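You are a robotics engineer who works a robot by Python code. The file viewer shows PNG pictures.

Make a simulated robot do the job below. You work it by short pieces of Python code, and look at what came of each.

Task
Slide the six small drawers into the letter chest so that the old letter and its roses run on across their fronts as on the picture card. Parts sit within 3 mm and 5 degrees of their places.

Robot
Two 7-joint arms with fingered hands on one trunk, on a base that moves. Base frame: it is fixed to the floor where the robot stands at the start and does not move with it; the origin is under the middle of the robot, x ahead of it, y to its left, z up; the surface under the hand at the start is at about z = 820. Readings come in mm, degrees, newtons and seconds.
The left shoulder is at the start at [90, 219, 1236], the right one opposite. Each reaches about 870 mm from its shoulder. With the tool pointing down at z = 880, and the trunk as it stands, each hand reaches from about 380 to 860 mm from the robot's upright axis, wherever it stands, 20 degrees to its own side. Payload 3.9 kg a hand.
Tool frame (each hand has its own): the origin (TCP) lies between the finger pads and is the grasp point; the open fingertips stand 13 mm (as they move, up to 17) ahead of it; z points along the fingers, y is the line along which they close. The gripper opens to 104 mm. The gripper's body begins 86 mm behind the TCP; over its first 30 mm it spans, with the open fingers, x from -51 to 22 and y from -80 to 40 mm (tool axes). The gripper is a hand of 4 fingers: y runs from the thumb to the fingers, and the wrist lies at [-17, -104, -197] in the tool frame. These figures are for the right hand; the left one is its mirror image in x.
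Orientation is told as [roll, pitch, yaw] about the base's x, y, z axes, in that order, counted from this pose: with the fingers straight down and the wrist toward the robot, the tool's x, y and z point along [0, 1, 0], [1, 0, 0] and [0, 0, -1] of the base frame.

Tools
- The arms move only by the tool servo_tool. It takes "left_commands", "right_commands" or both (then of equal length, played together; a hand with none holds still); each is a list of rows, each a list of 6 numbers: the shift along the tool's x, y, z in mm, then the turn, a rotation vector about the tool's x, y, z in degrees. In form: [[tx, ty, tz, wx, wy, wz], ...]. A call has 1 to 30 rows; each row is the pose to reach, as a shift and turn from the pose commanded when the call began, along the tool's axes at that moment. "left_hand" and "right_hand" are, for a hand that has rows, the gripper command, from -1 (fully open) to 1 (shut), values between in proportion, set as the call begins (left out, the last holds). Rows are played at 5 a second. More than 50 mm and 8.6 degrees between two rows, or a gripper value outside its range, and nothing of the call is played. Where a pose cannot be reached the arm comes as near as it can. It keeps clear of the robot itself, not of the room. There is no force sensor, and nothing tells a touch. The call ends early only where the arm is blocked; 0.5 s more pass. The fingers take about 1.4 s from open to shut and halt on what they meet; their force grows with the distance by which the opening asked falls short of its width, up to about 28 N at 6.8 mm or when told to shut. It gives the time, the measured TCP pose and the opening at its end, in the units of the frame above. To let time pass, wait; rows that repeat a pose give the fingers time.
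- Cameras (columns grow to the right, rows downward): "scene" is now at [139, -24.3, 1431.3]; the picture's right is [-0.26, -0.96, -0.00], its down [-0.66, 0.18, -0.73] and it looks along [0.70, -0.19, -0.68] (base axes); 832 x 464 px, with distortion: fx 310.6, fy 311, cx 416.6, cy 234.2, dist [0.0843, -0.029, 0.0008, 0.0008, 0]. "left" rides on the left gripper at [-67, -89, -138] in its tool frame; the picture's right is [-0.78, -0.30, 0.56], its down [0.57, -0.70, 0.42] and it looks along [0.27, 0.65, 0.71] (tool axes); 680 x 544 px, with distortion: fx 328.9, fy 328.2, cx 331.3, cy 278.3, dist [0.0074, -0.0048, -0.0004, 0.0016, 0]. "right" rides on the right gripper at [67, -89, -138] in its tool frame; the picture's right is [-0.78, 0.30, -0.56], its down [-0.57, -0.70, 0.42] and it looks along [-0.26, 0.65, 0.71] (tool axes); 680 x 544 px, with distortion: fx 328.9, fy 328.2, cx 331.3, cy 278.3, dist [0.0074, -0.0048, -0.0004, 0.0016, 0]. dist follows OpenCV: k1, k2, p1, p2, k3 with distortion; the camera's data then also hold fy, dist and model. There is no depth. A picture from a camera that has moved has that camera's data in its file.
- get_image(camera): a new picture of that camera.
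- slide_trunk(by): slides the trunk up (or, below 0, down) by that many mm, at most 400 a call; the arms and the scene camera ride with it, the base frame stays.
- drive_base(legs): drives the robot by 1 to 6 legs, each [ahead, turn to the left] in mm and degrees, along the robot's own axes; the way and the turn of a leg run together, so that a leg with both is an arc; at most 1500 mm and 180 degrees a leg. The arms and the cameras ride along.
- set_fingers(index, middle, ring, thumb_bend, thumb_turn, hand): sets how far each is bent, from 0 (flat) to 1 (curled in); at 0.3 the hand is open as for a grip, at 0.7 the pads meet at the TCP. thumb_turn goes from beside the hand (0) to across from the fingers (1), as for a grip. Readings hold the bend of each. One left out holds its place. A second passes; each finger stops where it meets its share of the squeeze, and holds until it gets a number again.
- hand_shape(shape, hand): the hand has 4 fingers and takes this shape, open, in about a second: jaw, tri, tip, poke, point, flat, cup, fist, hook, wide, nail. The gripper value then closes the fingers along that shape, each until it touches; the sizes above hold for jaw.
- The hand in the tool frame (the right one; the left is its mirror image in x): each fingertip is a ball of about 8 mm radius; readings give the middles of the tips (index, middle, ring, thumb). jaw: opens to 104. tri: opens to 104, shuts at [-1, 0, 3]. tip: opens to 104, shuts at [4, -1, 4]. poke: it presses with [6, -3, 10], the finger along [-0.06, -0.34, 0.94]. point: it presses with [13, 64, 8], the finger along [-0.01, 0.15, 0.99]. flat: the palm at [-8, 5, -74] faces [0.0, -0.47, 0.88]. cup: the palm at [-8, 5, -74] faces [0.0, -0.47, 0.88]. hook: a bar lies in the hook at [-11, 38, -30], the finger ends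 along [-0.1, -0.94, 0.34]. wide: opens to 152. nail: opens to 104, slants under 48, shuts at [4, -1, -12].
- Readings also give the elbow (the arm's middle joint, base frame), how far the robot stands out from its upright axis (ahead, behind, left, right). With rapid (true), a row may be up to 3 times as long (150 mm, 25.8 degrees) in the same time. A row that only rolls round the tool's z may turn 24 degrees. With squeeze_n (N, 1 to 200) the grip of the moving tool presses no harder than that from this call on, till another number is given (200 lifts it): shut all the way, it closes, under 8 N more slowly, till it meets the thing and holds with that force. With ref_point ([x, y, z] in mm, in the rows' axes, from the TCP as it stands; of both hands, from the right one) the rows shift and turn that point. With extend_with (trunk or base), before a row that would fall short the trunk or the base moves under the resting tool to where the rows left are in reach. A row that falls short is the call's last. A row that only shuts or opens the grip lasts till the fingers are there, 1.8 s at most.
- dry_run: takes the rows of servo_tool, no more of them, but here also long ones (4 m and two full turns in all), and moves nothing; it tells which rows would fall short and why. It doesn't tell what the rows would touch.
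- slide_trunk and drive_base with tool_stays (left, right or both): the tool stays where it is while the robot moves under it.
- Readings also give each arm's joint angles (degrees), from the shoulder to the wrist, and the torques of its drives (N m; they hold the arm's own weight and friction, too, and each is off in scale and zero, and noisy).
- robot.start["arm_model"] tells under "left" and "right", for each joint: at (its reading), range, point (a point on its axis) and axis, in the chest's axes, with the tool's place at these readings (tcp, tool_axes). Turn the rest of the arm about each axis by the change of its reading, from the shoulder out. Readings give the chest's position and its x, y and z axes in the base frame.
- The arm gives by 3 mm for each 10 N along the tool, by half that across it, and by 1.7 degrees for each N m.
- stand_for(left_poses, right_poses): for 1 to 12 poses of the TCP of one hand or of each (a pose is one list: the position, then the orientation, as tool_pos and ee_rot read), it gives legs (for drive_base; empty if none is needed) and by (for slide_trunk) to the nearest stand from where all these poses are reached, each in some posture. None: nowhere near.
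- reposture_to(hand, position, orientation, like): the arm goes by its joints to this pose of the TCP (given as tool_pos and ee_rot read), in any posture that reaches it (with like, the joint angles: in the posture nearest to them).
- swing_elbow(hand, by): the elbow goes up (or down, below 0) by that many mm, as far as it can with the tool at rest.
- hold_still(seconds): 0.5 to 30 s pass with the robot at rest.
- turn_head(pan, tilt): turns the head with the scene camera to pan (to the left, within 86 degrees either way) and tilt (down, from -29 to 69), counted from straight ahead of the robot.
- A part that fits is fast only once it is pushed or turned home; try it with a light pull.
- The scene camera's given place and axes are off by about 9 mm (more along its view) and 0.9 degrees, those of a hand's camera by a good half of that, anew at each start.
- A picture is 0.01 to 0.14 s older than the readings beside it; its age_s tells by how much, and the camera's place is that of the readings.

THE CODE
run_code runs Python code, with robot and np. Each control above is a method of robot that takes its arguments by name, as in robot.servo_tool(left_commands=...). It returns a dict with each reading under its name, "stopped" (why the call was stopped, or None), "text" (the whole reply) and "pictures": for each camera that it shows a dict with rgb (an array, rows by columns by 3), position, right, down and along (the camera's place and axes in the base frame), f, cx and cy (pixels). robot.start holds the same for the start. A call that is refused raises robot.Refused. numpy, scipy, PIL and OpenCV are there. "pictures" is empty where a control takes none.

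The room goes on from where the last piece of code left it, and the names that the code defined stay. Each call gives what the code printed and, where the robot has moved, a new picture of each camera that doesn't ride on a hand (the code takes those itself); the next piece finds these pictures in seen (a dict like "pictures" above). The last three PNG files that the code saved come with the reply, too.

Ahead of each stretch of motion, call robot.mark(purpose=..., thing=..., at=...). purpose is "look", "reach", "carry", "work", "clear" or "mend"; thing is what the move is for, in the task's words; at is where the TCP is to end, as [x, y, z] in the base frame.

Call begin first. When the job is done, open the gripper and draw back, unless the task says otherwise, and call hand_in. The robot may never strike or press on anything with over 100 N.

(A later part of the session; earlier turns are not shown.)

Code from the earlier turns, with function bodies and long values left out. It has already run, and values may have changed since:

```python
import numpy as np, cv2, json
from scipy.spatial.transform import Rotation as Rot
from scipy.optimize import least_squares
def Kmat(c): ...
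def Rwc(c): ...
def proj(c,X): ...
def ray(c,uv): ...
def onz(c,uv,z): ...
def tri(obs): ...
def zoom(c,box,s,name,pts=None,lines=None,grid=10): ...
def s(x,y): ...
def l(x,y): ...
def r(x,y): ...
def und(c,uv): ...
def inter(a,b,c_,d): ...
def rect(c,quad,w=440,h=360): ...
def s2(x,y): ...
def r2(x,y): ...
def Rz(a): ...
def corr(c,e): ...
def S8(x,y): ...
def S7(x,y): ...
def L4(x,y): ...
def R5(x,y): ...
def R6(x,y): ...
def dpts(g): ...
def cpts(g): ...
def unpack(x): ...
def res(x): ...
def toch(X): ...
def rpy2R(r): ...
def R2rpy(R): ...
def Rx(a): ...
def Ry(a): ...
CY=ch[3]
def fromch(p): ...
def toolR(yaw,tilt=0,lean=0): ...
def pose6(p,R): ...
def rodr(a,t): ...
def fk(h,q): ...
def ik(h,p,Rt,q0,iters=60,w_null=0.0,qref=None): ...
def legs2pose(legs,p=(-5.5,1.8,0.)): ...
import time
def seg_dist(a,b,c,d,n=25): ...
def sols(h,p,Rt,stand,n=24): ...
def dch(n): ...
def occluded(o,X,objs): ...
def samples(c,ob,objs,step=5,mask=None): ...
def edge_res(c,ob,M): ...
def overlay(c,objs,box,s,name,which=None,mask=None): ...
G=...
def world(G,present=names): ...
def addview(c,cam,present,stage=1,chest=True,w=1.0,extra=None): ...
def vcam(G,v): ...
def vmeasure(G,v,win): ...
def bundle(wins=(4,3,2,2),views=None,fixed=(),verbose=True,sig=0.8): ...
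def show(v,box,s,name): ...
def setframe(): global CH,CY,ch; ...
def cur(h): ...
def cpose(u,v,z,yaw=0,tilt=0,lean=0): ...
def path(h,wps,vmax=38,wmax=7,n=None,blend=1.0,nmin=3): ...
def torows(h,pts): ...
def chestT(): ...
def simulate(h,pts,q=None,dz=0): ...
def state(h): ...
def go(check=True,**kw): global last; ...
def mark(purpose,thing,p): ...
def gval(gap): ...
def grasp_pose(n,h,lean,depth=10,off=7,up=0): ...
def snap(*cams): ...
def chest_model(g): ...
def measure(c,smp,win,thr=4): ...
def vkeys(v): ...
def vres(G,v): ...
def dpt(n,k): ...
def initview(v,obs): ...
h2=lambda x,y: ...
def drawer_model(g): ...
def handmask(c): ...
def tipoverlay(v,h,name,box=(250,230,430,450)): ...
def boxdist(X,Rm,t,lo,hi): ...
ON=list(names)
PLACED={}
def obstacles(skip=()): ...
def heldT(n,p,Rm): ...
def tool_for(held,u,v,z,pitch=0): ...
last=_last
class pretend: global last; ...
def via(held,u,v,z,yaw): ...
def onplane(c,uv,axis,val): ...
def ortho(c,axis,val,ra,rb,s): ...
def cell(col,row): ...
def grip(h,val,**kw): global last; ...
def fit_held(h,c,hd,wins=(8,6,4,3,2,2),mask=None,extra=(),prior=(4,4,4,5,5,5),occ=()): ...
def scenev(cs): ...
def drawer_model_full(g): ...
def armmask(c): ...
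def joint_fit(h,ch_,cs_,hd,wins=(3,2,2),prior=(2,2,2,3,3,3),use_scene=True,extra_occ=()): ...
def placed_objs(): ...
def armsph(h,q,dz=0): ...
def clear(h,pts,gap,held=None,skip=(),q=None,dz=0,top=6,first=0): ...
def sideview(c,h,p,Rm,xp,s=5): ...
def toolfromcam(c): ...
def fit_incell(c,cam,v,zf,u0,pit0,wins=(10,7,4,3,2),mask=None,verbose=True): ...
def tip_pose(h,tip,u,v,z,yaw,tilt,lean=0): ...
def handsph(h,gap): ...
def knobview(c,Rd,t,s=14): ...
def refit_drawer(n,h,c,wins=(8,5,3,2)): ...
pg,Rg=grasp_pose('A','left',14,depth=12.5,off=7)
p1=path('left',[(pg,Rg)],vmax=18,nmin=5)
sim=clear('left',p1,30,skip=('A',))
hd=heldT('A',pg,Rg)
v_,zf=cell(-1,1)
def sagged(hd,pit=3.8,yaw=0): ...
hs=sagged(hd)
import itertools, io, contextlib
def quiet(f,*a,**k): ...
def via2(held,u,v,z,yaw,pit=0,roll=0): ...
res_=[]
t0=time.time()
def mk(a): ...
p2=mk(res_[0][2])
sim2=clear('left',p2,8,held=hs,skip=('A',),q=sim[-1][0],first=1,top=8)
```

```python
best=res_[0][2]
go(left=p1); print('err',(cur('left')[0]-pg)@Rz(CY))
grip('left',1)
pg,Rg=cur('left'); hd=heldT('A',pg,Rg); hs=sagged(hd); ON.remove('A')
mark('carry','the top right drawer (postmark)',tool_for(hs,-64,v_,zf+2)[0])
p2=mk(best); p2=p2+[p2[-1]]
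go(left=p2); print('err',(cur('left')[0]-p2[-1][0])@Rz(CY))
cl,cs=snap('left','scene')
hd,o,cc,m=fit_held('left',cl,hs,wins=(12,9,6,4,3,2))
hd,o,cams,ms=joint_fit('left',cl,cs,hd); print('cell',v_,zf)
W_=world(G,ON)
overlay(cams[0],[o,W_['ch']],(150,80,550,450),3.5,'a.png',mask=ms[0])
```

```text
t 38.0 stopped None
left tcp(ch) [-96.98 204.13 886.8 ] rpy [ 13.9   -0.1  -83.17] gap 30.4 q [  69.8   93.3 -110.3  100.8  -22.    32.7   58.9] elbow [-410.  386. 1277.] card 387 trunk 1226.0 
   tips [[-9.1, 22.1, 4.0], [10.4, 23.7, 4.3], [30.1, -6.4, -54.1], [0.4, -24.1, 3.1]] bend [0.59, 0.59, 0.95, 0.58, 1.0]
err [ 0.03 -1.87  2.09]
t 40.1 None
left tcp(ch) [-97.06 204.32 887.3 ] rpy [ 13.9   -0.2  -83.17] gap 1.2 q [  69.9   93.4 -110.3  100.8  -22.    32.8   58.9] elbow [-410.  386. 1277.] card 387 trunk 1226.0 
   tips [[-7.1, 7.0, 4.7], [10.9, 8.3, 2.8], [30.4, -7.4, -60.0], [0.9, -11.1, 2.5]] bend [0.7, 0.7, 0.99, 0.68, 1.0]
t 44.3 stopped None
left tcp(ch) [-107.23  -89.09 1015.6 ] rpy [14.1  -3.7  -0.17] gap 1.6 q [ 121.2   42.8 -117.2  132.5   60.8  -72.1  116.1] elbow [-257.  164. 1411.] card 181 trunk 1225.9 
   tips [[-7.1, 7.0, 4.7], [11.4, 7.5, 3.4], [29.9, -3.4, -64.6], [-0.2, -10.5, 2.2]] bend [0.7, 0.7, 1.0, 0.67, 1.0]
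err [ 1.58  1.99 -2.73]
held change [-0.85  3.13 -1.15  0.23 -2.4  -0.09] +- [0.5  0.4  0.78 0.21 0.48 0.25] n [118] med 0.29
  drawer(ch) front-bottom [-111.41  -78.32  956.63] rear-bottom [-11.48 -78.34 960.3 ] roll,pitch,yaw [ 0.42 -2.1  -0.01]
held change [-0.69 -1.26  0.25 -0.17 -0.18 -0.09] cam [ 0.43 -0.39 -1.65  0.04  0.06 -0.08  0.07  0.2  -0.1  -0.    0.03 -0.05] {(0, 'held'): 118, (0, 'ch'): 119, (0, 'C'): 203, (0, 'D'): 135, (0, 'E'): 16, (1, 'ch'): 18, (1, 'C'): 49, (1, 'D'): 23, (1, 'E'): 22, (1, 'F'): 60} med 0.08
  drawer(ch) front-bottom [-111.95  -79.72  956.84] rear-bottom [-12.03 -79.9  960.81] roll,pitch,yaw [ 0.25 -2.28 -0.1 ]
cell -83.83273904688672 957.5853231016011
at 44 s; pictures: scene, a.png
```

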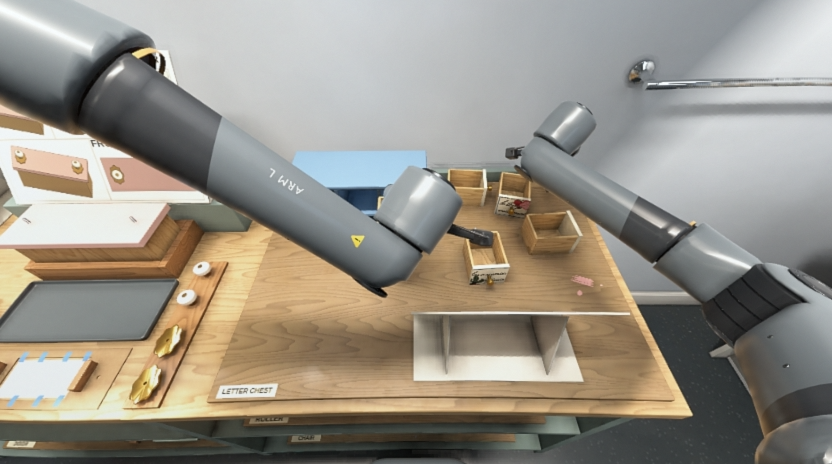

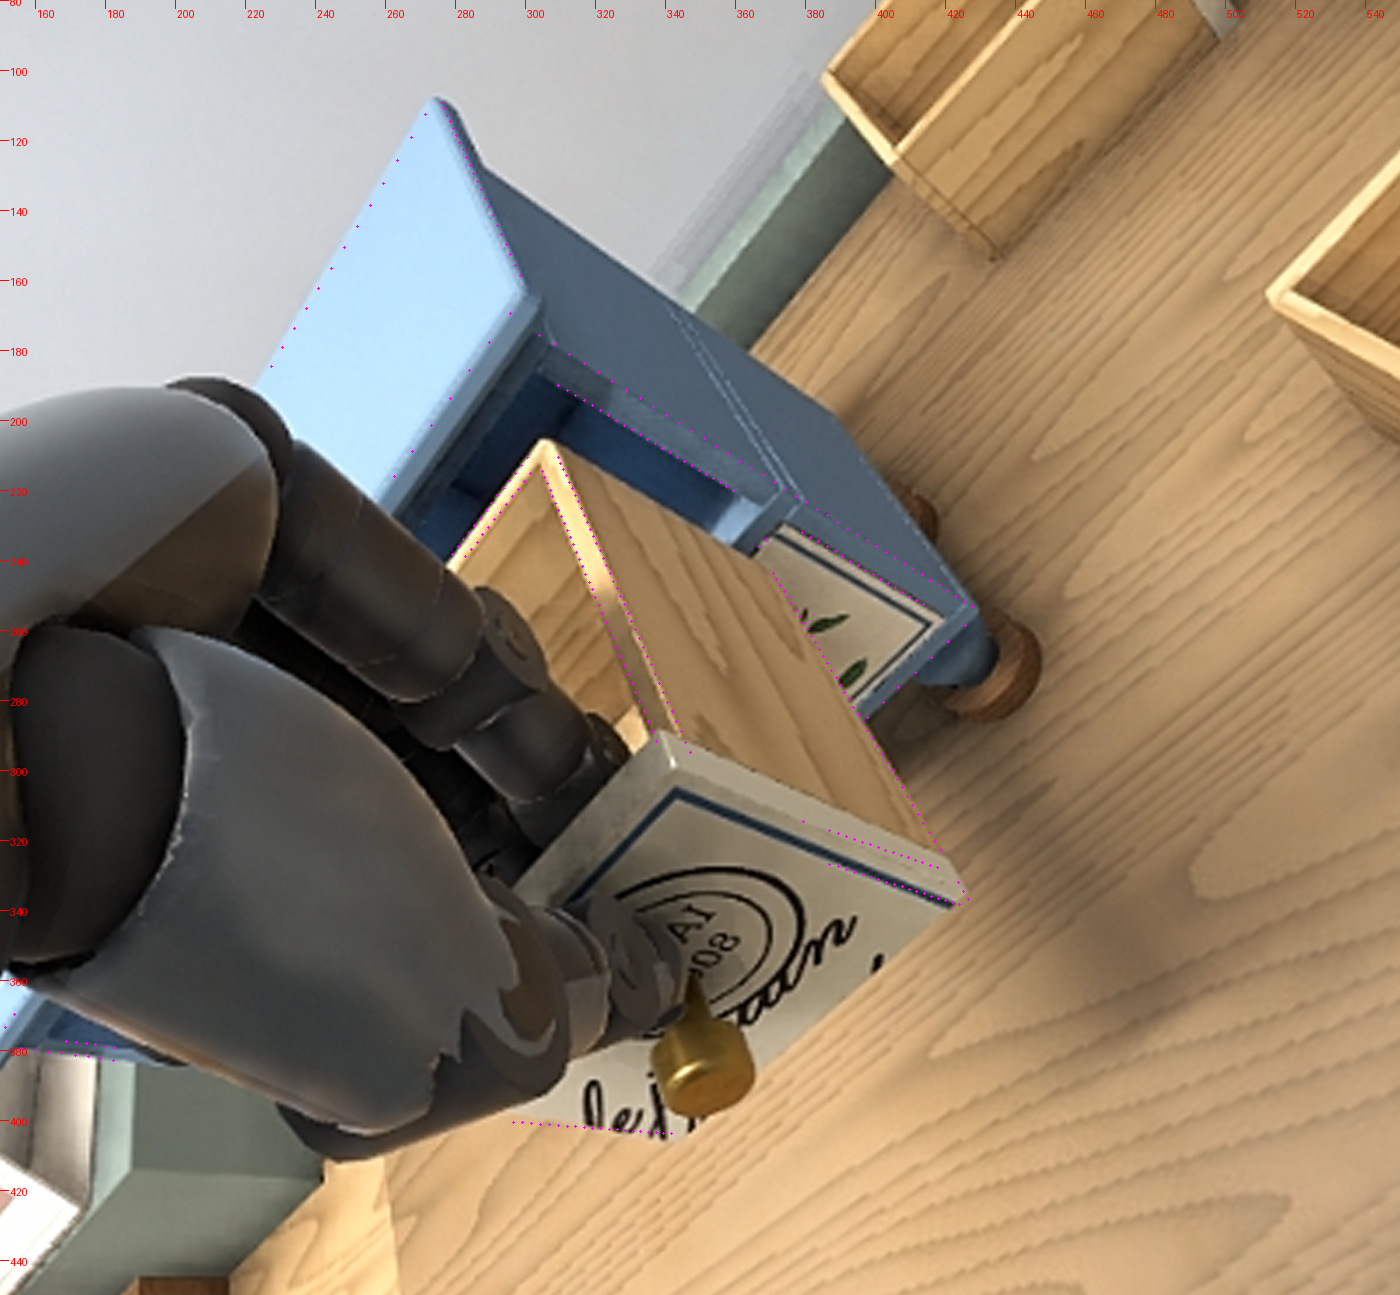

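```python
POLY_L=np.array([(0,250),(200,186),(222,188),(237,204),(291,245),(308,264),(330,290),(300,331),(313,336),(336,335),(348,358),(342,380),(312,394),(252,414),(226,397),(155,360),(0,525)],float)
def pinchmask(h):
    Pp=POLY_L.copy()
    if h=='right': Pp=np.c_[662-Pp[:,0],Pp[:,1]+10]; Pp[[0,-1],0]=680
    m=np.zeros((544,680),np.uint8); cv2.fillPoly(m,[Pp.round().astype(np.int32)],1)
    return cv2.dilate(m,np.ones((7,7),np.uint8))>0
def held_model(h):
    w,hh,t,bw,bh,Ln,wt=G['dg'][:7]; a=w/2; b=bw/2; i=b-wt; s=-1 if h=='left' else 1   # s: the side the hand camera sees
    boxes=drawer_model(G['dg'])[0]
    E=[((t,-a,hh),(t,a,hh),None),((t,s*a,2),(t,s*a,bh),(-1,0,0)),((0,-s*a,2),(0,-s*a,hh),None),((0,s*a,0),(t,s*a,0),None),
       ((t+2,b,bh),(Ln-6,b,bh),(0,-1,0)),((t+2,-b,bh),(Ln-6,-b,bh),(0,1,0)),((Ln,-b+4,bh),(Ln,b-4,bh),(-1,0,0)),
       ((t+2,i,bh),(Ln-wt,i,bh),(0,1,0)),((t+2,-i,bh),(Ln-wt,-i,bh),(0,-1,0)),((Ln-wt,-i,bh),(Ln-wt,i,bh),(1,0,0)),((t+2,s*b,0),(Ln-6,s*b,0),None)]
    return boxes,E
def joint_fit(h,ch_,cs_,hd,wins=(3,2,2),prior=(2,2,2,3,3,3),use_scene=True,pts=(),x0=None):
    p,Rm=cur(h); dm=held_model(h); piv=np.array([4,0,52.]); W_=world(G,ON)
    V=[(ch_,h,pinchmask(h))]+([(cs_,'scene',armmask(cs_))] if use_scene else [])
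    for c,_,_ in V: c['f32']=c['rgb'].astype(np.float32)
    def ob(x):
        Rd=hd[0]@Rot.from_rotvec(np.radians(x[3:6])).as_matrix(); t=hd[1]+hd[0]@(piv+x[:3])-Rd@piv
        return (Rm@Rd,p+Rm@t,*dm),(Rd,t)
    cam=lambda x,i: corr(V[i][0],G['e_'+V[i][1]]+x[6+6*i:12+6*i])
    x=np.zeros(6+6*len(V)); pr=np.r_[prior,[1.2,1.2,1.2,.15,.15,.15]*len(V)]
    occ=placed_objs()
    def fp(x):
        o=ob(x)[0]; c_=cam(x,0); return np.concatenate([proj(c_,o[1]+o[0]@np.array(X,float))[0]-uv for X,uv in pts]+[np.zeros(0)])
    if len(pts): x=least_squares(lambda x:np.r_[fp(x),x/pr*.6],x).x
    for win in wins:
        o=ob(x)[0]; Ms=[]
        for i in range(len(V)):
            c_=cam(x,i)
            for k,ob_ in [('held',o)]+list(W_.items()):
                M=measure(c_,samples(c_,ob_,[o]+list(W_.values())+occ,step=4,mask=V[i][2]),win if k=='held' else min(win,4))
                if len(M)>2: Ms.append((i,k,M))
        def f(x):
            o=ob(x)[0]; cs2=[cam(x,i) for i in range(len(V))]
            return np.r_[np.concatenate([(edge_res(cs2[i],o if k=='held' else W_[k],M)-G['b_'+V[i][1]][0]*M[:,7])*np.sqrt(M[:,6])*(1 if k in('held','ch') else .4) for i,k,M in Ms]),fp(x),x/pr*0.6]
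        s_=least_squares(f,x,loss='cauchy',f_scale=max(0.5,0.25*win)); x=s_.x
    sd=np.sqrt(np.diag(np.linalg.inv(s_.jac.T@s_.jac)))*.6
    o,hd2=ob(x); print('held change',x[:6],'+-',sd[:6],'cam',x[6:12],{(i,k):len(M) for i,k,M in Ms if k in('held','ch')},'med',np.median(np.abs(s_.fun)).round(2),fp(x))
    print('  drawer(ch) front-bottom',toch(o[1])[0],'rear-bottom',toch(o[1]+o[0]@[100,0,0])[0],'roll,pitch,yaw',Rot.from_matrix(Rz(-CY)@o[0]).as_euler('xyz',degrees=True))
    return hd2,o,[cam(x,i) for i in range(len(V))],[v[2] for v in V]
w_,h_,t_=G['dg'][:3]
hd,o,cams,ms=joint_fit('left',cl,cs,hs,pts=[((t_,-w_/2,h_),(339,288.6)),((0,-w_/2,h_),(342.9,298.6)),((0,-w_/2,0),(426.3,336.3)),((99,-36.5,61.5),(305.7,205.3))])
hd,o,cams,ms=joint_fit('left',cl,cs,hd,wins=(2,2))
overlay(cams[0],[o,W_['ch']],(250,160,450,420),5,'a.png',mask=ms[0])
for t in last['left_fingertips']: print('tip in drawer frame',(np.array(t)-hd[1])@hd[0])
```

```text
held change [ 1.01 -0.99  2.51  0.2   1.78  2.54] +- [0.26 0.21 0.39 0.13 0.18 0.11] cam [ 1.5   0.74 -0.18  0.22  0.1  -0.37] {(0, 'held'): 107, (0, 'ch'): 113, (1, 'ch'): 18} med 0.1 [ 0.06  0.11  0.87  1.17  0.47 -1.2  -0.21 -0.12]
  drawer(ch) front-bottom [-113.32  -82.69  960.56] rear-bottom [-13.5  -78.1  956.95] roll,pitch,yaw [0.44 2.07 2.64]
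held change [-0.57 -0.21  1.75  0.25 -0.11 -0.03] +- [0.28 0.19 0.38 0.13 0.21 0.11] cam [ 0.62 -0.44 -1.59  0.03  0.01 -0.07] {(0, 'held'): 109, (0, 'ch'): 118, (1, 'ch'): 18} med 0.09 []
  drawer(ch) front-bottom [-113.73  -82.71  962.32] rear-bottom [-13.89 -78.17 958.9 ] roll,pitch,yaw [0.69 1.96 2.6 ]
tip in drawer frame [ 11.68 -12.19  48.04]
tip in drawer frame [12.46  5.48 53.64]
tip in drawer frame [ -5.26   8.44 122.65]
tip in drawer frame [-5.83 -5.22 50.32]
at 44 s; pictures: a.png
```

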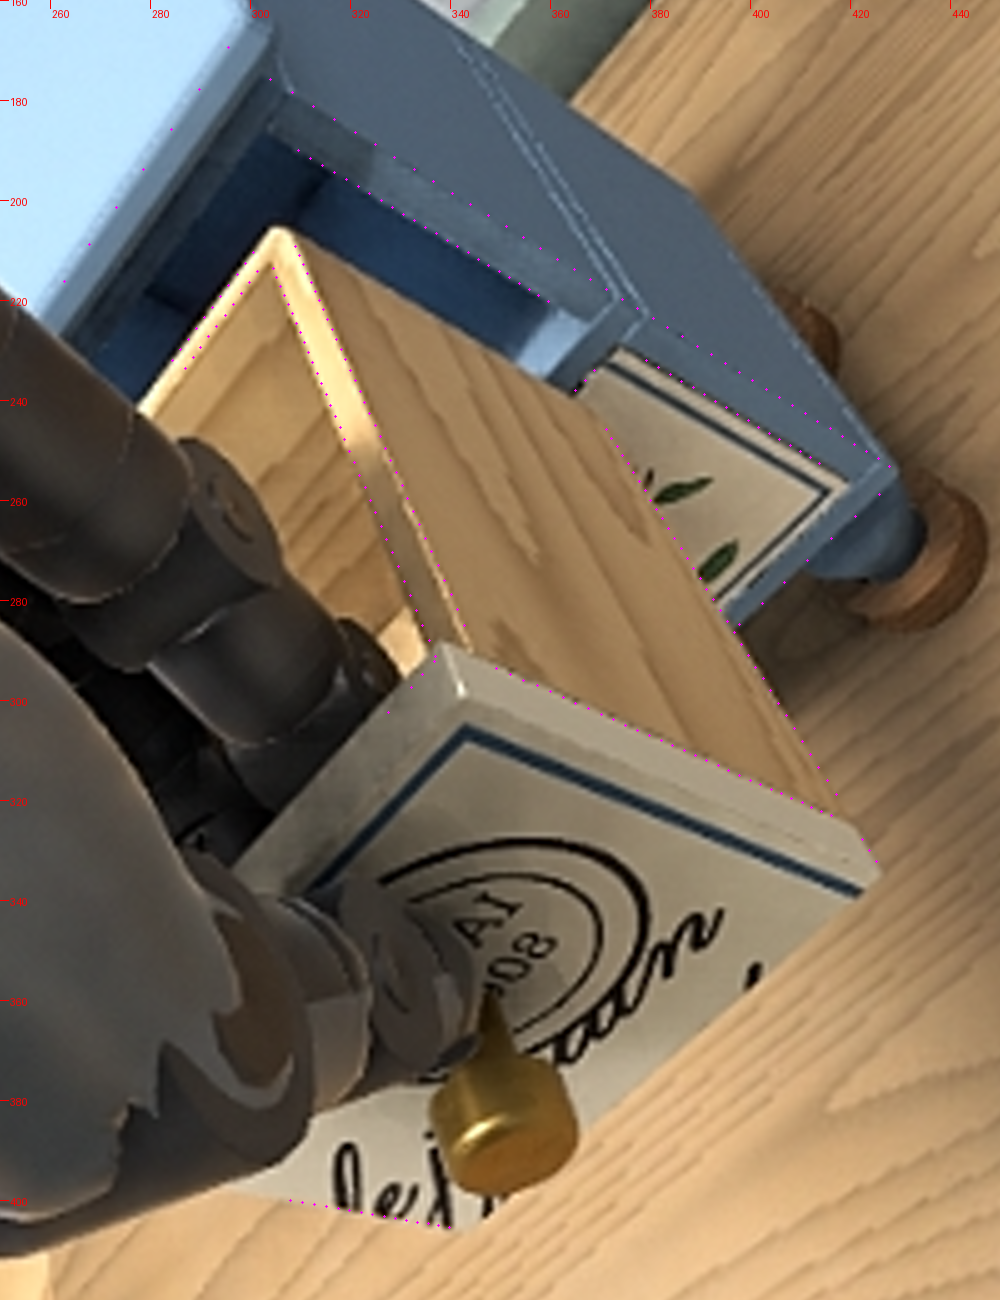

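```python
def approach(h,hd,v_,zf,u=-103.5,dz=2.4):
    pts=path(h,[via(hd,u,v_,zf+dz,0)],vmax=8,nmin=4)
    go(**{h:pts})
    c,cs=snap(h,'scene')
    hd,o,cams,ms=joint_fit(h,c,cs,hd,wins=(4,3,2,2)); print('cell',round(v_,2),round(zf,2))
    box=(250,160,450,420) if h=='left' else (212,170,412,430)
    overlay(cams[0],[o,world(G,[])['ch']],box,4,'a.png',mask=ms[0])
    return hd,o
hd,o=approach('left',hd,v_,zf)
```

```text
t 45.4 stopped None
left tcp(ch) [ -98.47  -91.1  1014.5 ] rpy [13.1  -5.8  -2.67] gap 1.6 q [ 120.3   43.6 -118.9  132.7   55.1  -70.6  116.6] elbow [-258.  170. 1405.] card 175 trunk 1225.9 
   tips [[-7.1, 7.0, 4.7], [11.4, 7.5, 3.4], [29.9, -3.4, -64.6], [-0.2, -10.5, 2.2]] bend [0.7, 0.7, 1.0, 0.67, 1.0]
held change [-0.58  0.77 -0.87  0.09  0.43  0.25] +- [0.27 0.18 0.4  0.13 0.23 0.11] cam [ 0.81 -0.84 -1.3   0.01  0.06 -0.04] {(0, 'held'): 107, (0, 'ch'): 142, (1, 'ch'): 21} med 0.07 []
  drawer(ch) front-bottom [-103.73  -84.63  960.06] rear-bottom [ -3.73 -84.18 959.47] roll,pitch,yaw [-0.31  0.34  0.25]
cell -83.83 957.59
at 45 s; pictures: scene, a.png
```

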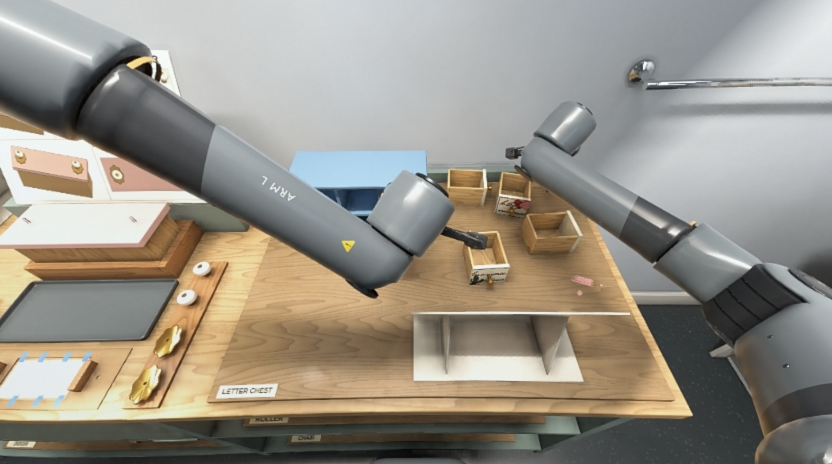

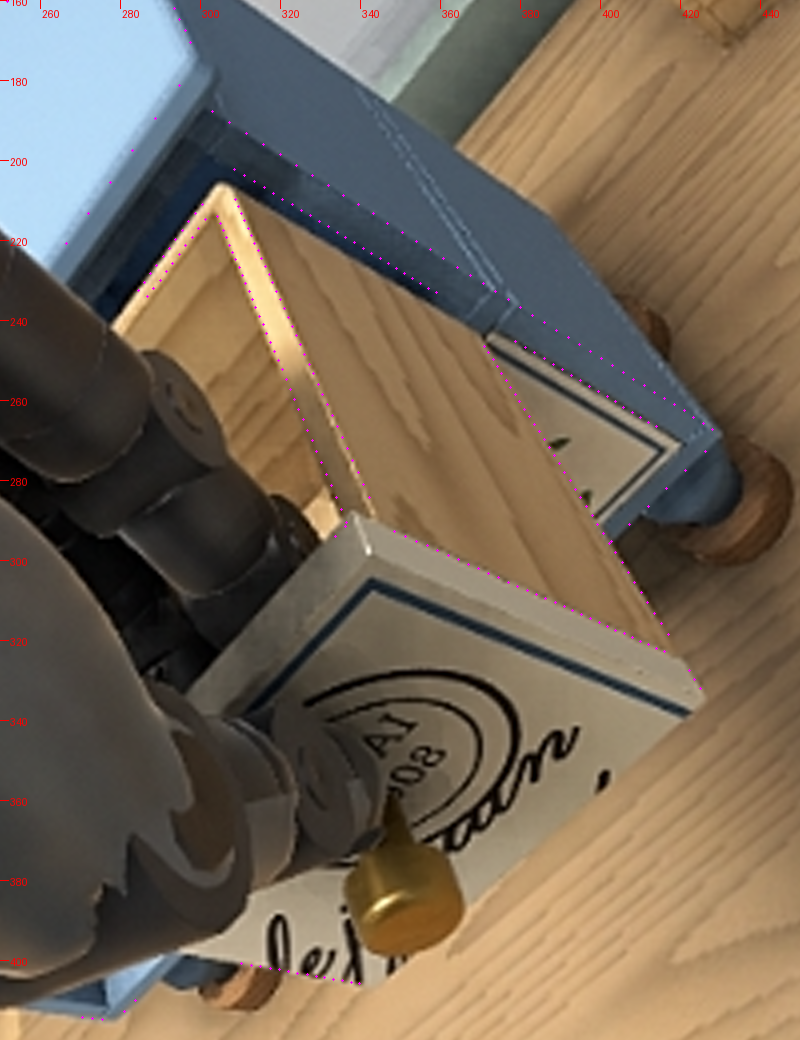

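```python
def insert(h,hd,v_,zf,u_end,dz=2.0):
    pts=path(h,[via(hd,-97,v_,zf+dz+.4,0),via(hd,u_end,v_,zf+dz-.5,0)],vmax=10,blend=.5)
    clear(h,pts,20,top=4)
    go(**{h:pts}); print('err',(cur(h)[0]-pts[-1][0])@Rz(CY))
    c=snap(h)[0]
    box=(220,150,480,430) if h=='left' else (182,160,442,440)
    p,Rm=cur(h); overlay(corr(c,G['e_'+h]),[(Rm@hd[0],p+Rm@hd[1],*held_model(h)),world(G,[])['ch']],box,3.5,'a.png',mask=pinchmask(h))
insert('left',hd,v_,zf,-63.5)
```

```text
left sim: max err 0.0 min card 176 end q [ 119.   43. -120.  126.   55.  -67.  112.] elbow [-253.  167. 1398.] wrist [-185. -113. 1196.]
   clear: [(4, 'chesttop', 'm2', 5), (10, 'chest', 'm2', 5), (80, 'Bknob', 'i0', 5), (90, 'card', 'cam', 0)]
t 47.7 stopped None
left tcp(ch) [ -60.78  -90.68 1014.3 ] rpy [13.6  -6.2  -2.77] gap 1.6 q [ 119.3   42.6 -119.9  126.1   55.3  -67.4  112.3] elbow [-255.  165. 1400.] card 185 trunk 1225.5 
   tips [[-7.1, 7.0, 4.7], [11.4, 7.5, 3.4], [29.9, -3.4, -64.6], [-0.2, -10.5, 2.2]] bend [0.7, 0.7, 1.0, 0.67, 1.0]
err [-2.18 -0.05  0.79]
at 48 s; pictures: scene, a.png
```

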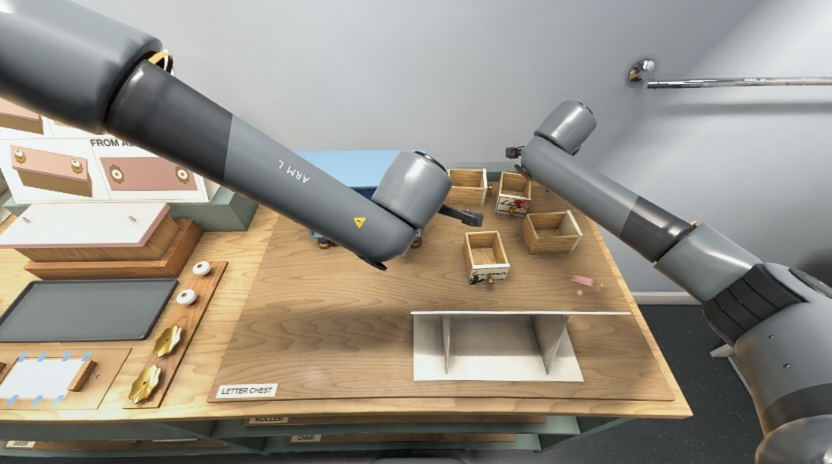

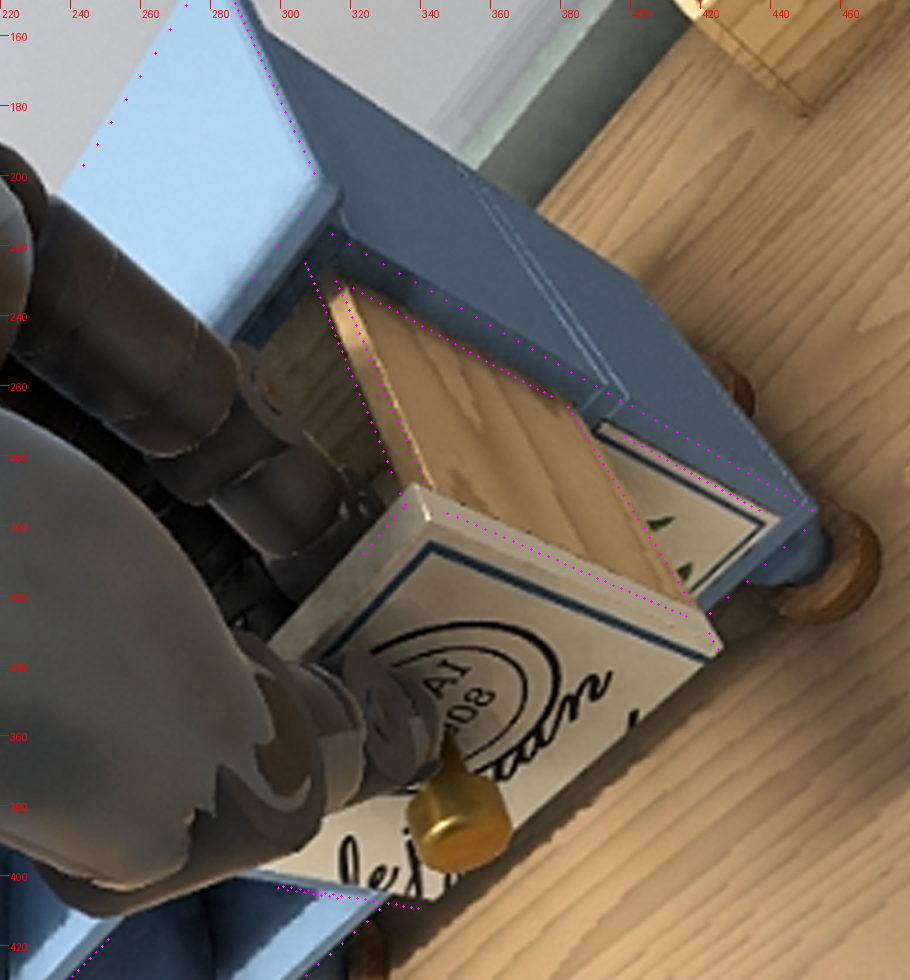

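```python
def plan_swing(h,v_,zf,d_in,yaw,tilt=28,lean=0,mid=None):
    tip=(11,19,3.5) if h=='left' else (-11,19,3.5)
    a=np.arcsin(5.8/d_in); ku=-(119-d_in)*np.cos(a)-32.7*np.sin(a); kz=zf+32.7*np.cos(a)-(119-d_in)*np.sin(a)
    p,Rm=cur(h); r0=R2rpy(Rz(-CY)@Rm)
    mid=mid or (yaw*.8,tilt*.4,-r0[0]*.3+lean*.7)
    wps=[(p+Rz(CY)@[-9,0,26],Rm),tip_pose(h,tip,ku+12,v_,zf+90,*mid),tip_pose(h,tip,ku-19,v_,zf+68,yaw,tilt*.85,lean),tip_pose(h,tip,ku-19,v_,kz-1,yaw,tilt,lean)]
    pts=path(h,wps,vmax=24,wmax=7.5,blend=0.8)
    push=[tip_pose(h,tip,-72,v_,zf+25,yaw,tilt,lean),tip_pose(h,tip,-57,v_,zf+30,yaw,tilt,lean),tip_pose(h,tip,-25.5,v_,zf+30,yaw,tilt,lean)]
    sim=clear(h,pts,22,first=1)
    with pretend(h,*pts[-1]): pp=path(h,push,vmax=12)
    clear(h,pp,22,q=sim[-1][0])
    print('min |q6|',round(min(abs(s_[0][5]) for s_ in sim)),robot.dry_run(**{h+'_commands':torows(h,pts+pp)})['text'].split('\n')[0])
    return pts,push
pts,push=plan_swing('left',v_,zf,35,-30)
```

```text
left sim: max err 0.0 min card 148 end q [  90.   66. -127.  136.  -27.  -55.  125.] elbow [-287.  308. 1288.] wrist [-280.   23. 1094.]
   clear: [(25, 'chesttop', 'm2', 1), (30, 'chest', 'm2', 1), (35, 'card', 'cam', 10), (60, 'cardback', 'cam', 10), (91, 'Bknob', 'm0', 10), (118, 'table', 't0', 10)]
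left sim: max err 0.0 min card 148 end q [  93.   64. -123.  124.  -22.  -42.  128.] elbow [-280.  297. 1300.] wrist [-198.   23. 1106.]
   clear: [(2, 'chesttop', 'm2', 8), (8, 'chest', 'm2', 8), (28, 'card', 'cam', 3), (52, 'Bknob', 't0', 8), (61, 'cardback', 'cam', 0), (118, 'table', 't0', 0)]
min |q6| 50 every row is in reach
at 48 s; pictures: scene
```

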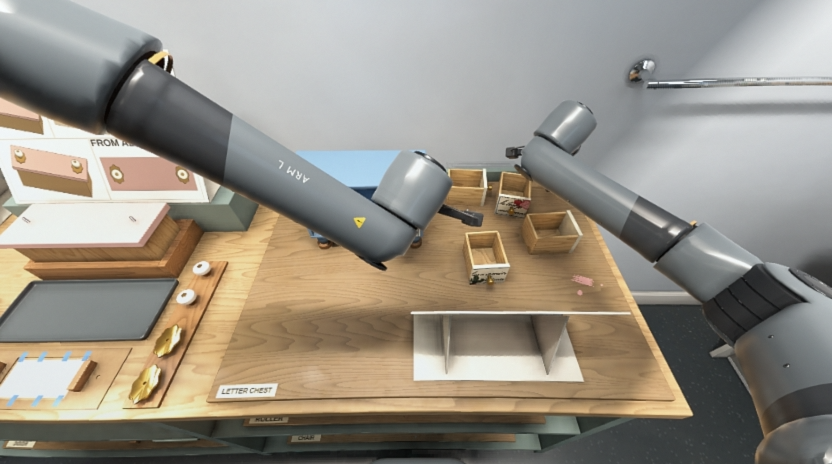

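```python
pts,push=plan_swing('left',v_,zf,35,-36,tilt=35)
def release_and_swing(h,pts,v_,zf,d_in,thing):
    mark('clear',thing,pts[-1][0])
    p0=cur(h)
    go(**{h:[p0,p0,p0]+pts,h+'_hand':gval(22)})
    c,cs=snap(h,'scene')
    try:
        o,c_,m,x=fit_incell(cs,'scene',v_,zf,d_in-100,-np.degrees(np.arcsin(5.8/d_in)),wins=(3,2,2))
        p,Rm=cur(h); print('tip',toch(p+Rm@last[h+'_fingertips'][1]),'knob',toch(o[1]+o[0]@[-19,0,32.7]))
        overlay(c_,[o],(270,140,470,310),6,'a.png',mask=m)
    except Exception as e:
        print('no fit',e); zoom(cs,(270,140,470,310),6,'a.png')
    zoom(c,(0,0,680,544),1.3,'b.png',grid=50)
release_and_swing('left',pts,v_,zf,35,'the top right drawer (postmark)')
```

```text
left sim: max err 0.0 min card 162 end q [  81.   70. -123.  131.  -45.  -49.  130.] elbow [-306.  330. 1263.] wrist [-278.   48. 1068.]
   clear: [(26, 'chesttop', 'm2', 1), (30, 'chest', 'm2', 1), (50, 'card', 'cam', 11), (60, 'cardback', 'cam', 11), (91, 'Bknob', 'm0', 11), (114, 'table', 't0', 11)]
left sim: max err 0.0 min card 161 end q [  85.   68. -118.  119.  -42.  -38.  137.] elbow [-293.  316. 1273.] wrist [-197.   48. 1081.]
   clear: [(6, 'chesttop', 'm2', 8), (13, 'chest', 'm2', 8), (42, 'card', 'cam', 3), (47, 'Bknob', 't0', 8), (60, 'cardback', 'cam', 0), (114, 'table', 't0', 0)]
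min |q6| 44 every row is in reach
t 51.9 stopped None
left tcp(ch) [-126.07  -80.1   965.9 ] rpy [  0.3  -34.9  -36.17] gap 24.1 q [  80.3   71.  -121.9  131.   -45.2  -48.2  130.1] elbow [-311.  332. 1262.] card 164 trunk 1226.0 
   tips [[-8.3, 19.2, 3.8], [11.4, 18.8, 3.9], [29.9, -7.1, -53.2], [-0.2, -19.8, 2.2]] bend [0.61, 0.62, 0.95, 0.6, 1.0]
u,pitch,dv,dz [-69.65 -10.94   0.1    0.03] cam [ 0.23 -0.08 -0.85 -0.05 -0.01 -0.  ] 39 96 0.13
tip [[-105.11  -81.28  973.51]] knob [[-93.24 -83.73 972.9 ]]
at 52 s; pictures: scene, a.png, b.png
```

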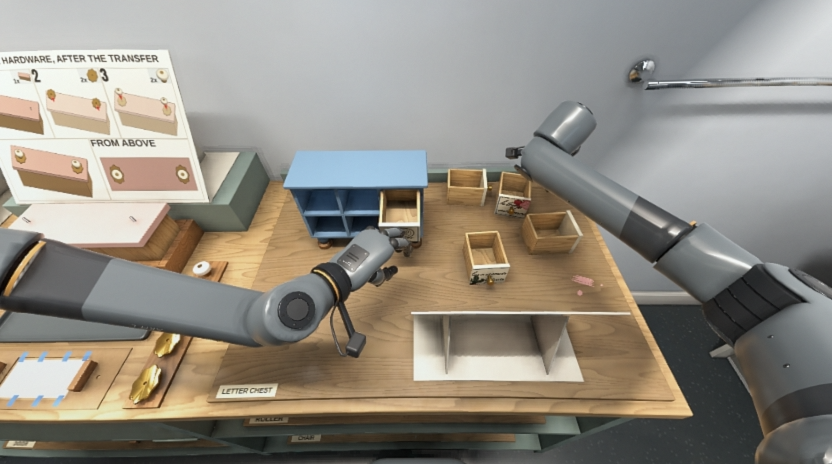

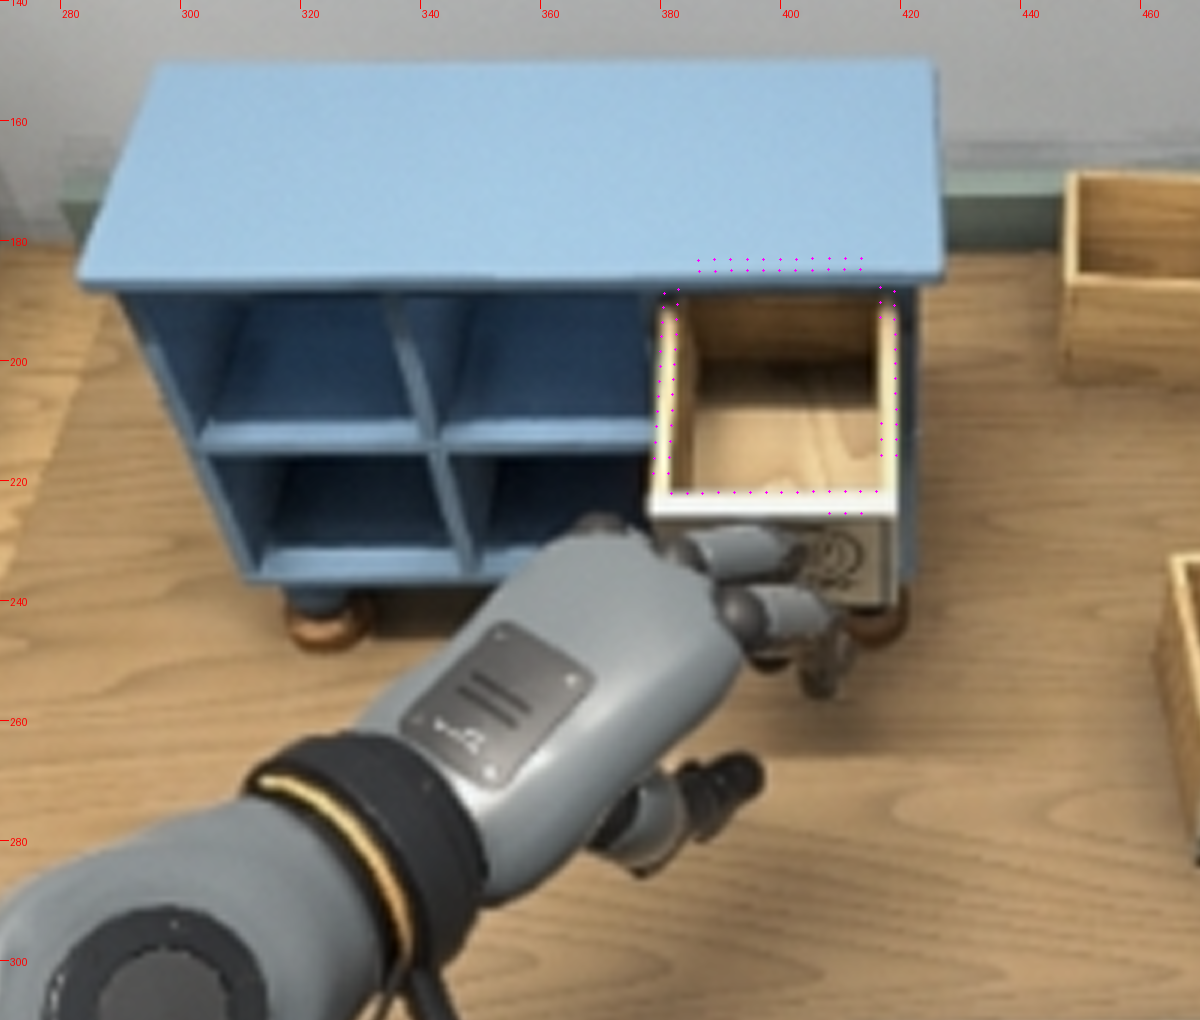

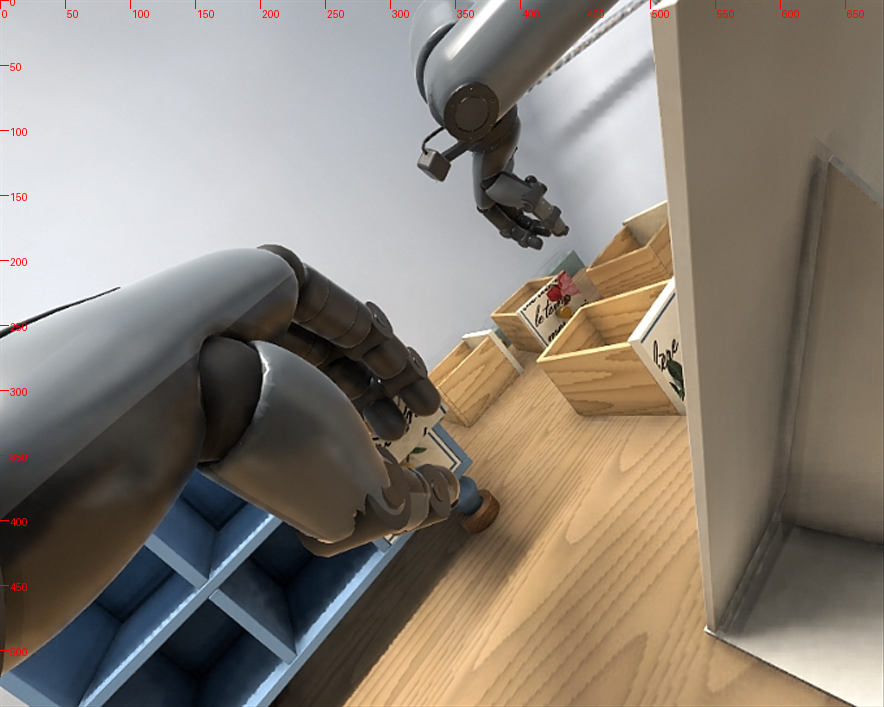

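```python
def do_push(h,push,thing):
    mark('work',thing+': push it home',push[-1][0])
    go(**{h:path(h,push,vmax=12)})
    p,Rm=cur(h); print('tip',toch(p+Rm@last[h+'_fingertips'][1]))
    c,cs=snap(h,'scene')
    zoom(cs,(270,140,470,310),6,'a.png'); zoom(c,(130,80,530,480),2.5,'b.png',grid=50)
    return c,cs
c,cs=do_push('left',push,'the top right drawer')
```

```text
t 54.2 stopped None
left tcp(ch) [-48.04 -84.55 980.7 ] rpy [  0.   -35.3  -36.47] gap 24.3 q [  82.9   67.5 -116.1  118.2  -43.2  -37.2  136.6] elbow [-293.  317. 1272.] card 174 trunk 1229.3 
   tips [[-8.3, 19.2, 3.8], [10.5, 17.1, 2.6], [29.9, -7.1, -53.2], [-0.4, -20.1, 3.1]] bend [0.61, 0.63, 0.95, 0.6, 1.0]
tip [[-29.36 -85.3  988.46]]
at 54 s; pictures: scene, a.png, b.png
```

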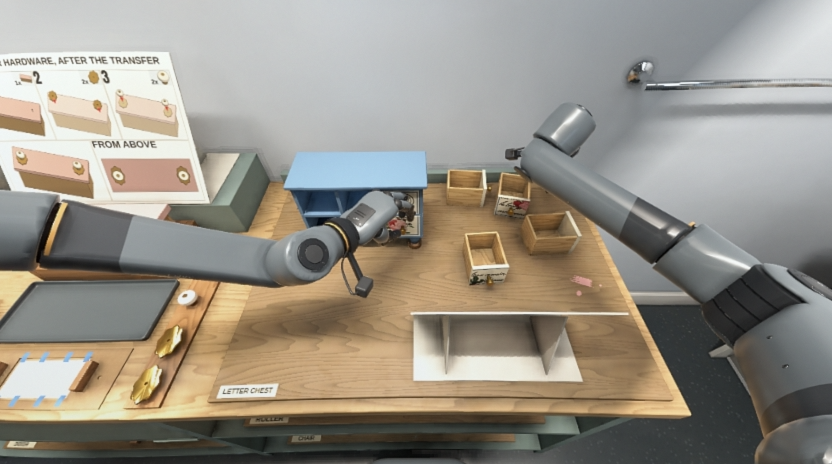

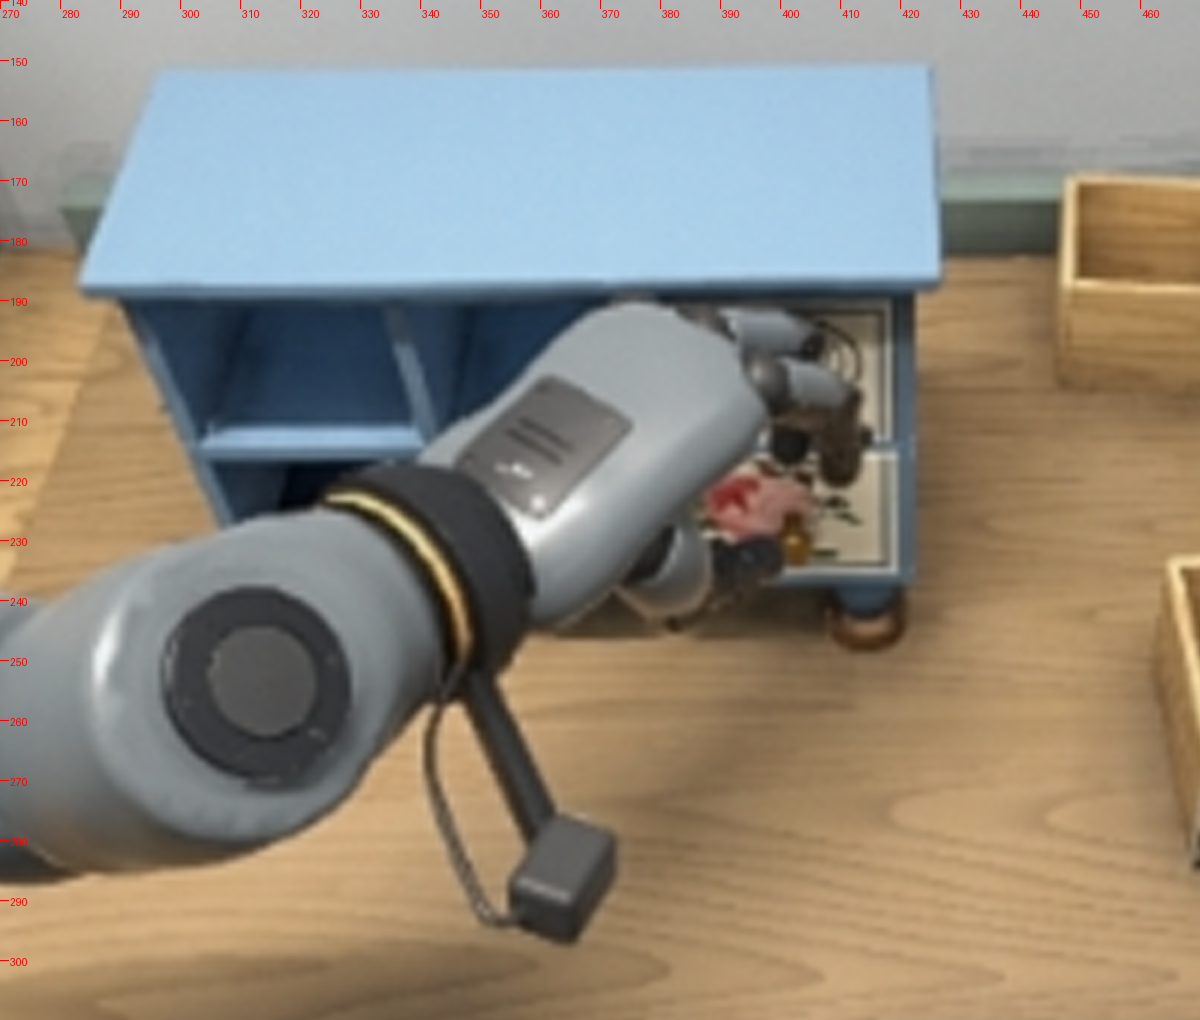

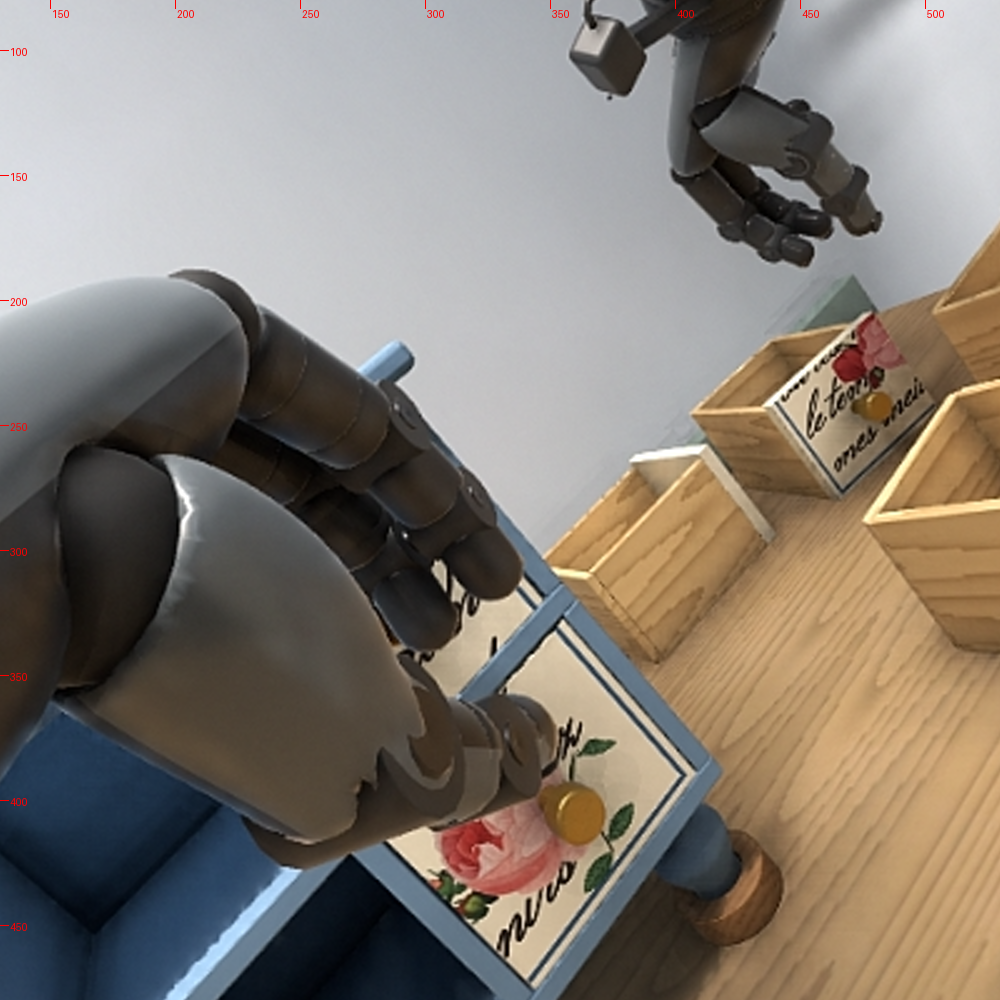

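```python
PLACED['A']=cell(-1,1)
def swing_q(h,q,dz):
    p,Rm,W,_=fk(h,q); z0=W[3][2]; q=np.array(q,float)
    for it in range(300):
        pp,RR,pts_,axs=fk(h,q); J=np.vstack([np.cross(axs,pp-pts_).T,200*axs.T]); n=np.linalg.svd(J)[2][-1]
        dzdq=(fk(h,q+n*.1)[2][3][2]-pts_[3][2])/.1
        rem=z0+dz-pts_[3][2]
        if abs(rem)<1 or abs(dzdq)<.15: break
        q=ik(h,p,Rm,q+n*np.clip(rem/dzdq,-2,2),iters=5)[0]
    return q
def round_sim(n,col,row,lean,q,start,carry,pyaw,ptilt,plean=0,pre=()):
    h='right'; v_,zf=cell(col,row); pg,Rg=grasp_pose(n,h,lean,depth=12.5,off=7)
    with pretend(h,*start): p1=path(h,list(pre)+[(pg+[0,0,42],Rg),(pg,Rg)],vmax=30,blend=.8)
    print('reach',len(p1)); s1=clear(h,p1,30,skip=(n,),q=q,top=4,first=1)
    hs=sagged(heldT(n,pg,Rg),4.5,-3)
    with pretend(h,pg,Rg): p2=path(h,[(pg+[0,0,80],Rg)]+[via(hs,*c) for c in carry]+[via(hs,-114,v_,zf+3,0)],blend=1.2)
    print('carry',len(p2)); s2=clear(h,p2,8,held=hs,skip=(n,),q=s1[-1][0],first=1,top=6)
    print('  steps',np.abs(np.diff([a[0] for a in s2],axis=0)).max().round(),'min|q6|',round(min(abs(a[0][5]) for a in s2)),'max|q6|',round(max(abs(a[0][5]) for a in s2)))
    with pretend(h,*p2[-1]): p3=path(h,[via(hs,-62,v_,zf+2,0)],vmax=15)
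    s3=quiet(simulate,h,p3,s2[-1][0])
    tip=(-11,19,3.5); ku=-88; kz=zf+19; p,Rm=p3[-1]
    with pretend(h,p,Rm): p4=path(h,[(p+Rz(CY)@[-9,0,26],Rm),tip_pose(h,tip,ku+12,v_,zf+90,pyaw*.8,ptilt*.4,lean*.3+plean*.7),tip_pose(h,tip,ku-19,v_,zf+68,pyaw,ptilt*.85,plean),tip_pose(h,tip,ku-19,v_,kz,pyaw,ptilt,plean),tip_pose(h,tip,-25.5,v_,zf+30,pyaw,ptilt,plean)],vmax=24,blend=.8)
    print('push'); s4=clear(h,p4,22,skip=(n,),q=s3[-1][0],first=1,top=5); print('  max|q6|',round(max(abs(a[0][5]) for a in s4)))
    return s4[-1][0],p4[-1]
parkL=cpose(-130,330,1010,-36,20,0)
_l=last; last=dict(last); last['left_tool_pos']=list(parkL[0]); last['left_ee_rot']=list(R2rpy(parkL[1])); 
with pretend('left',*[np.array(_l['left_tool_pos']),rpy2R(_l['left_ee_rot'])]):
    p,Rm=cur('left'); pl=path('left',[(p+Rz(CY)@[-45,15,5],Rm),parkL]); sl=clear('left',pl,22,first=1)
last['left_joint angles']=list(sl[-1][0])
for dz in (100,150):
    print('=== elbow +',dz); q=swing_q('right',last['right_joint angles'],dz); print(np.round(q))
    round_sim('E',1,0,14,q,cur('right'),[(-128,-230,925,-3),(-132,-40,905,0)],0,28)
last=_l
```

```text
left sim: max err 3.4 min card 175 end q [-35.  73.  23.  97. -49.  48. 109.] elbow [-594.  391. 1173.] wrist [-254.  441. 1159.]
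   clear: [(28, 'Aknob', 'm0', 1), (38, 'chesttop', 'm2', 1), (45, 'chest', 'm2', 1), (58, 'card', 'cam', 1), (69, 'Bknob', 'm0', 1), (82, 'cardback', 'cam', 1)]
=== elbow + 100
[ 67.  60. -82.  85.  45. -63.  65.]
reach 6
right sim: max err 0.0 min card 148 end q [ 65.  52. -84.  83.  39. -64.  73.] elbow [-270. -493. 1181.] wrist [  14. -313. 1080.]
   clear: [(22, 'F', 't1', 5), (39, 'table', 'i0', 5), (50, 'Dknob', 'i1', 5), (55, 'D', 'i2', 5)]
carry 20
right sim: max err 0.0 min card 126 end q [ 79.  -0. -87.  85.  37. -98.  96.] elbow [-237. -232. 1165.] wrist [-232.  117. 1128.]
   clear: [(8, 'Bknob', 'DRAWER', 12), (10, 'Aknob', 'DRAWER', 12), (14, 'chest', 'DRAWER', 19), (15, 'F', 'DRAWER', 3), (21, 'C', 'DRAWER', 6), (27, 'table', 'DRAWER', 1)]
  steps 9.0 min|q6| 64 max|q6| 104
push
right sim: max err 0.0 min card 58 end q [  76.    2. -102.   81.   12.  -86.  118.] elbow [-236. -251. 1148.] wrist [-228.   78. 1033.]
   clear: [(-15, 'card', 'fore', 8), (7, 'chest', 'm2', 12), (22, 'chesttop', 'm3', 1), (28, 'cardback', 'fore', 8), (49, 'table', 't0', 8)]
  max|q6| 99
=== elbow + 150
[  82.   61. -103.   86.   52.  -55.   73.]
reach 6
right sim: max err 0.0 min card 182 end q [  78.   53. -104.   84.   47.  -56.   82.] elbow [-255. -482. 1231.] wrist [  14. -313. 1080.]
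   clear: [(22, 'F', 't1', 5), (39, 'table', 'i0', 5), (50, 'Dknob', 'i1', 5), (55, 'D', 'i2', 5)]
carry 20
right sim: max err 0.0 min card 131 end q [ 91.   1. -95.  87.  49. -92. 104.] elbow [-229. -223. 1221.] wrist [-232.  117. 1128.]
   clear: [(8, 'Bknob', 'DRAWER', 12), (10, 'Aknob', 'DRAWER', 12), (14, 'chest', 'DRAWER', 19), (15, 'F', 'DRAWER', 3), (21, 'C', 'DRAWER', 6), (27, 'table', 'DRAWER', 1)]
  steps 9.0 min|q6| 57 max|q6| 95
push
right sim: max err 0.0 min card 88 end q [  88.    1. -111.   83.   23.  -83.  128.] elbow [-229. -230. 1198.] wrist [-228.   78. 1033.]
   clear: [(7, 'chest', 'm2', 12), (17, 'card', 'fore', 9), (22, 'chesttop', 'm3', 1), (49, 'table', 't0', 8), (53, 'cardback', 'fore', 8)]
  max|q6| 95
at 54 s; pictures: none, as the robot has not moved
```

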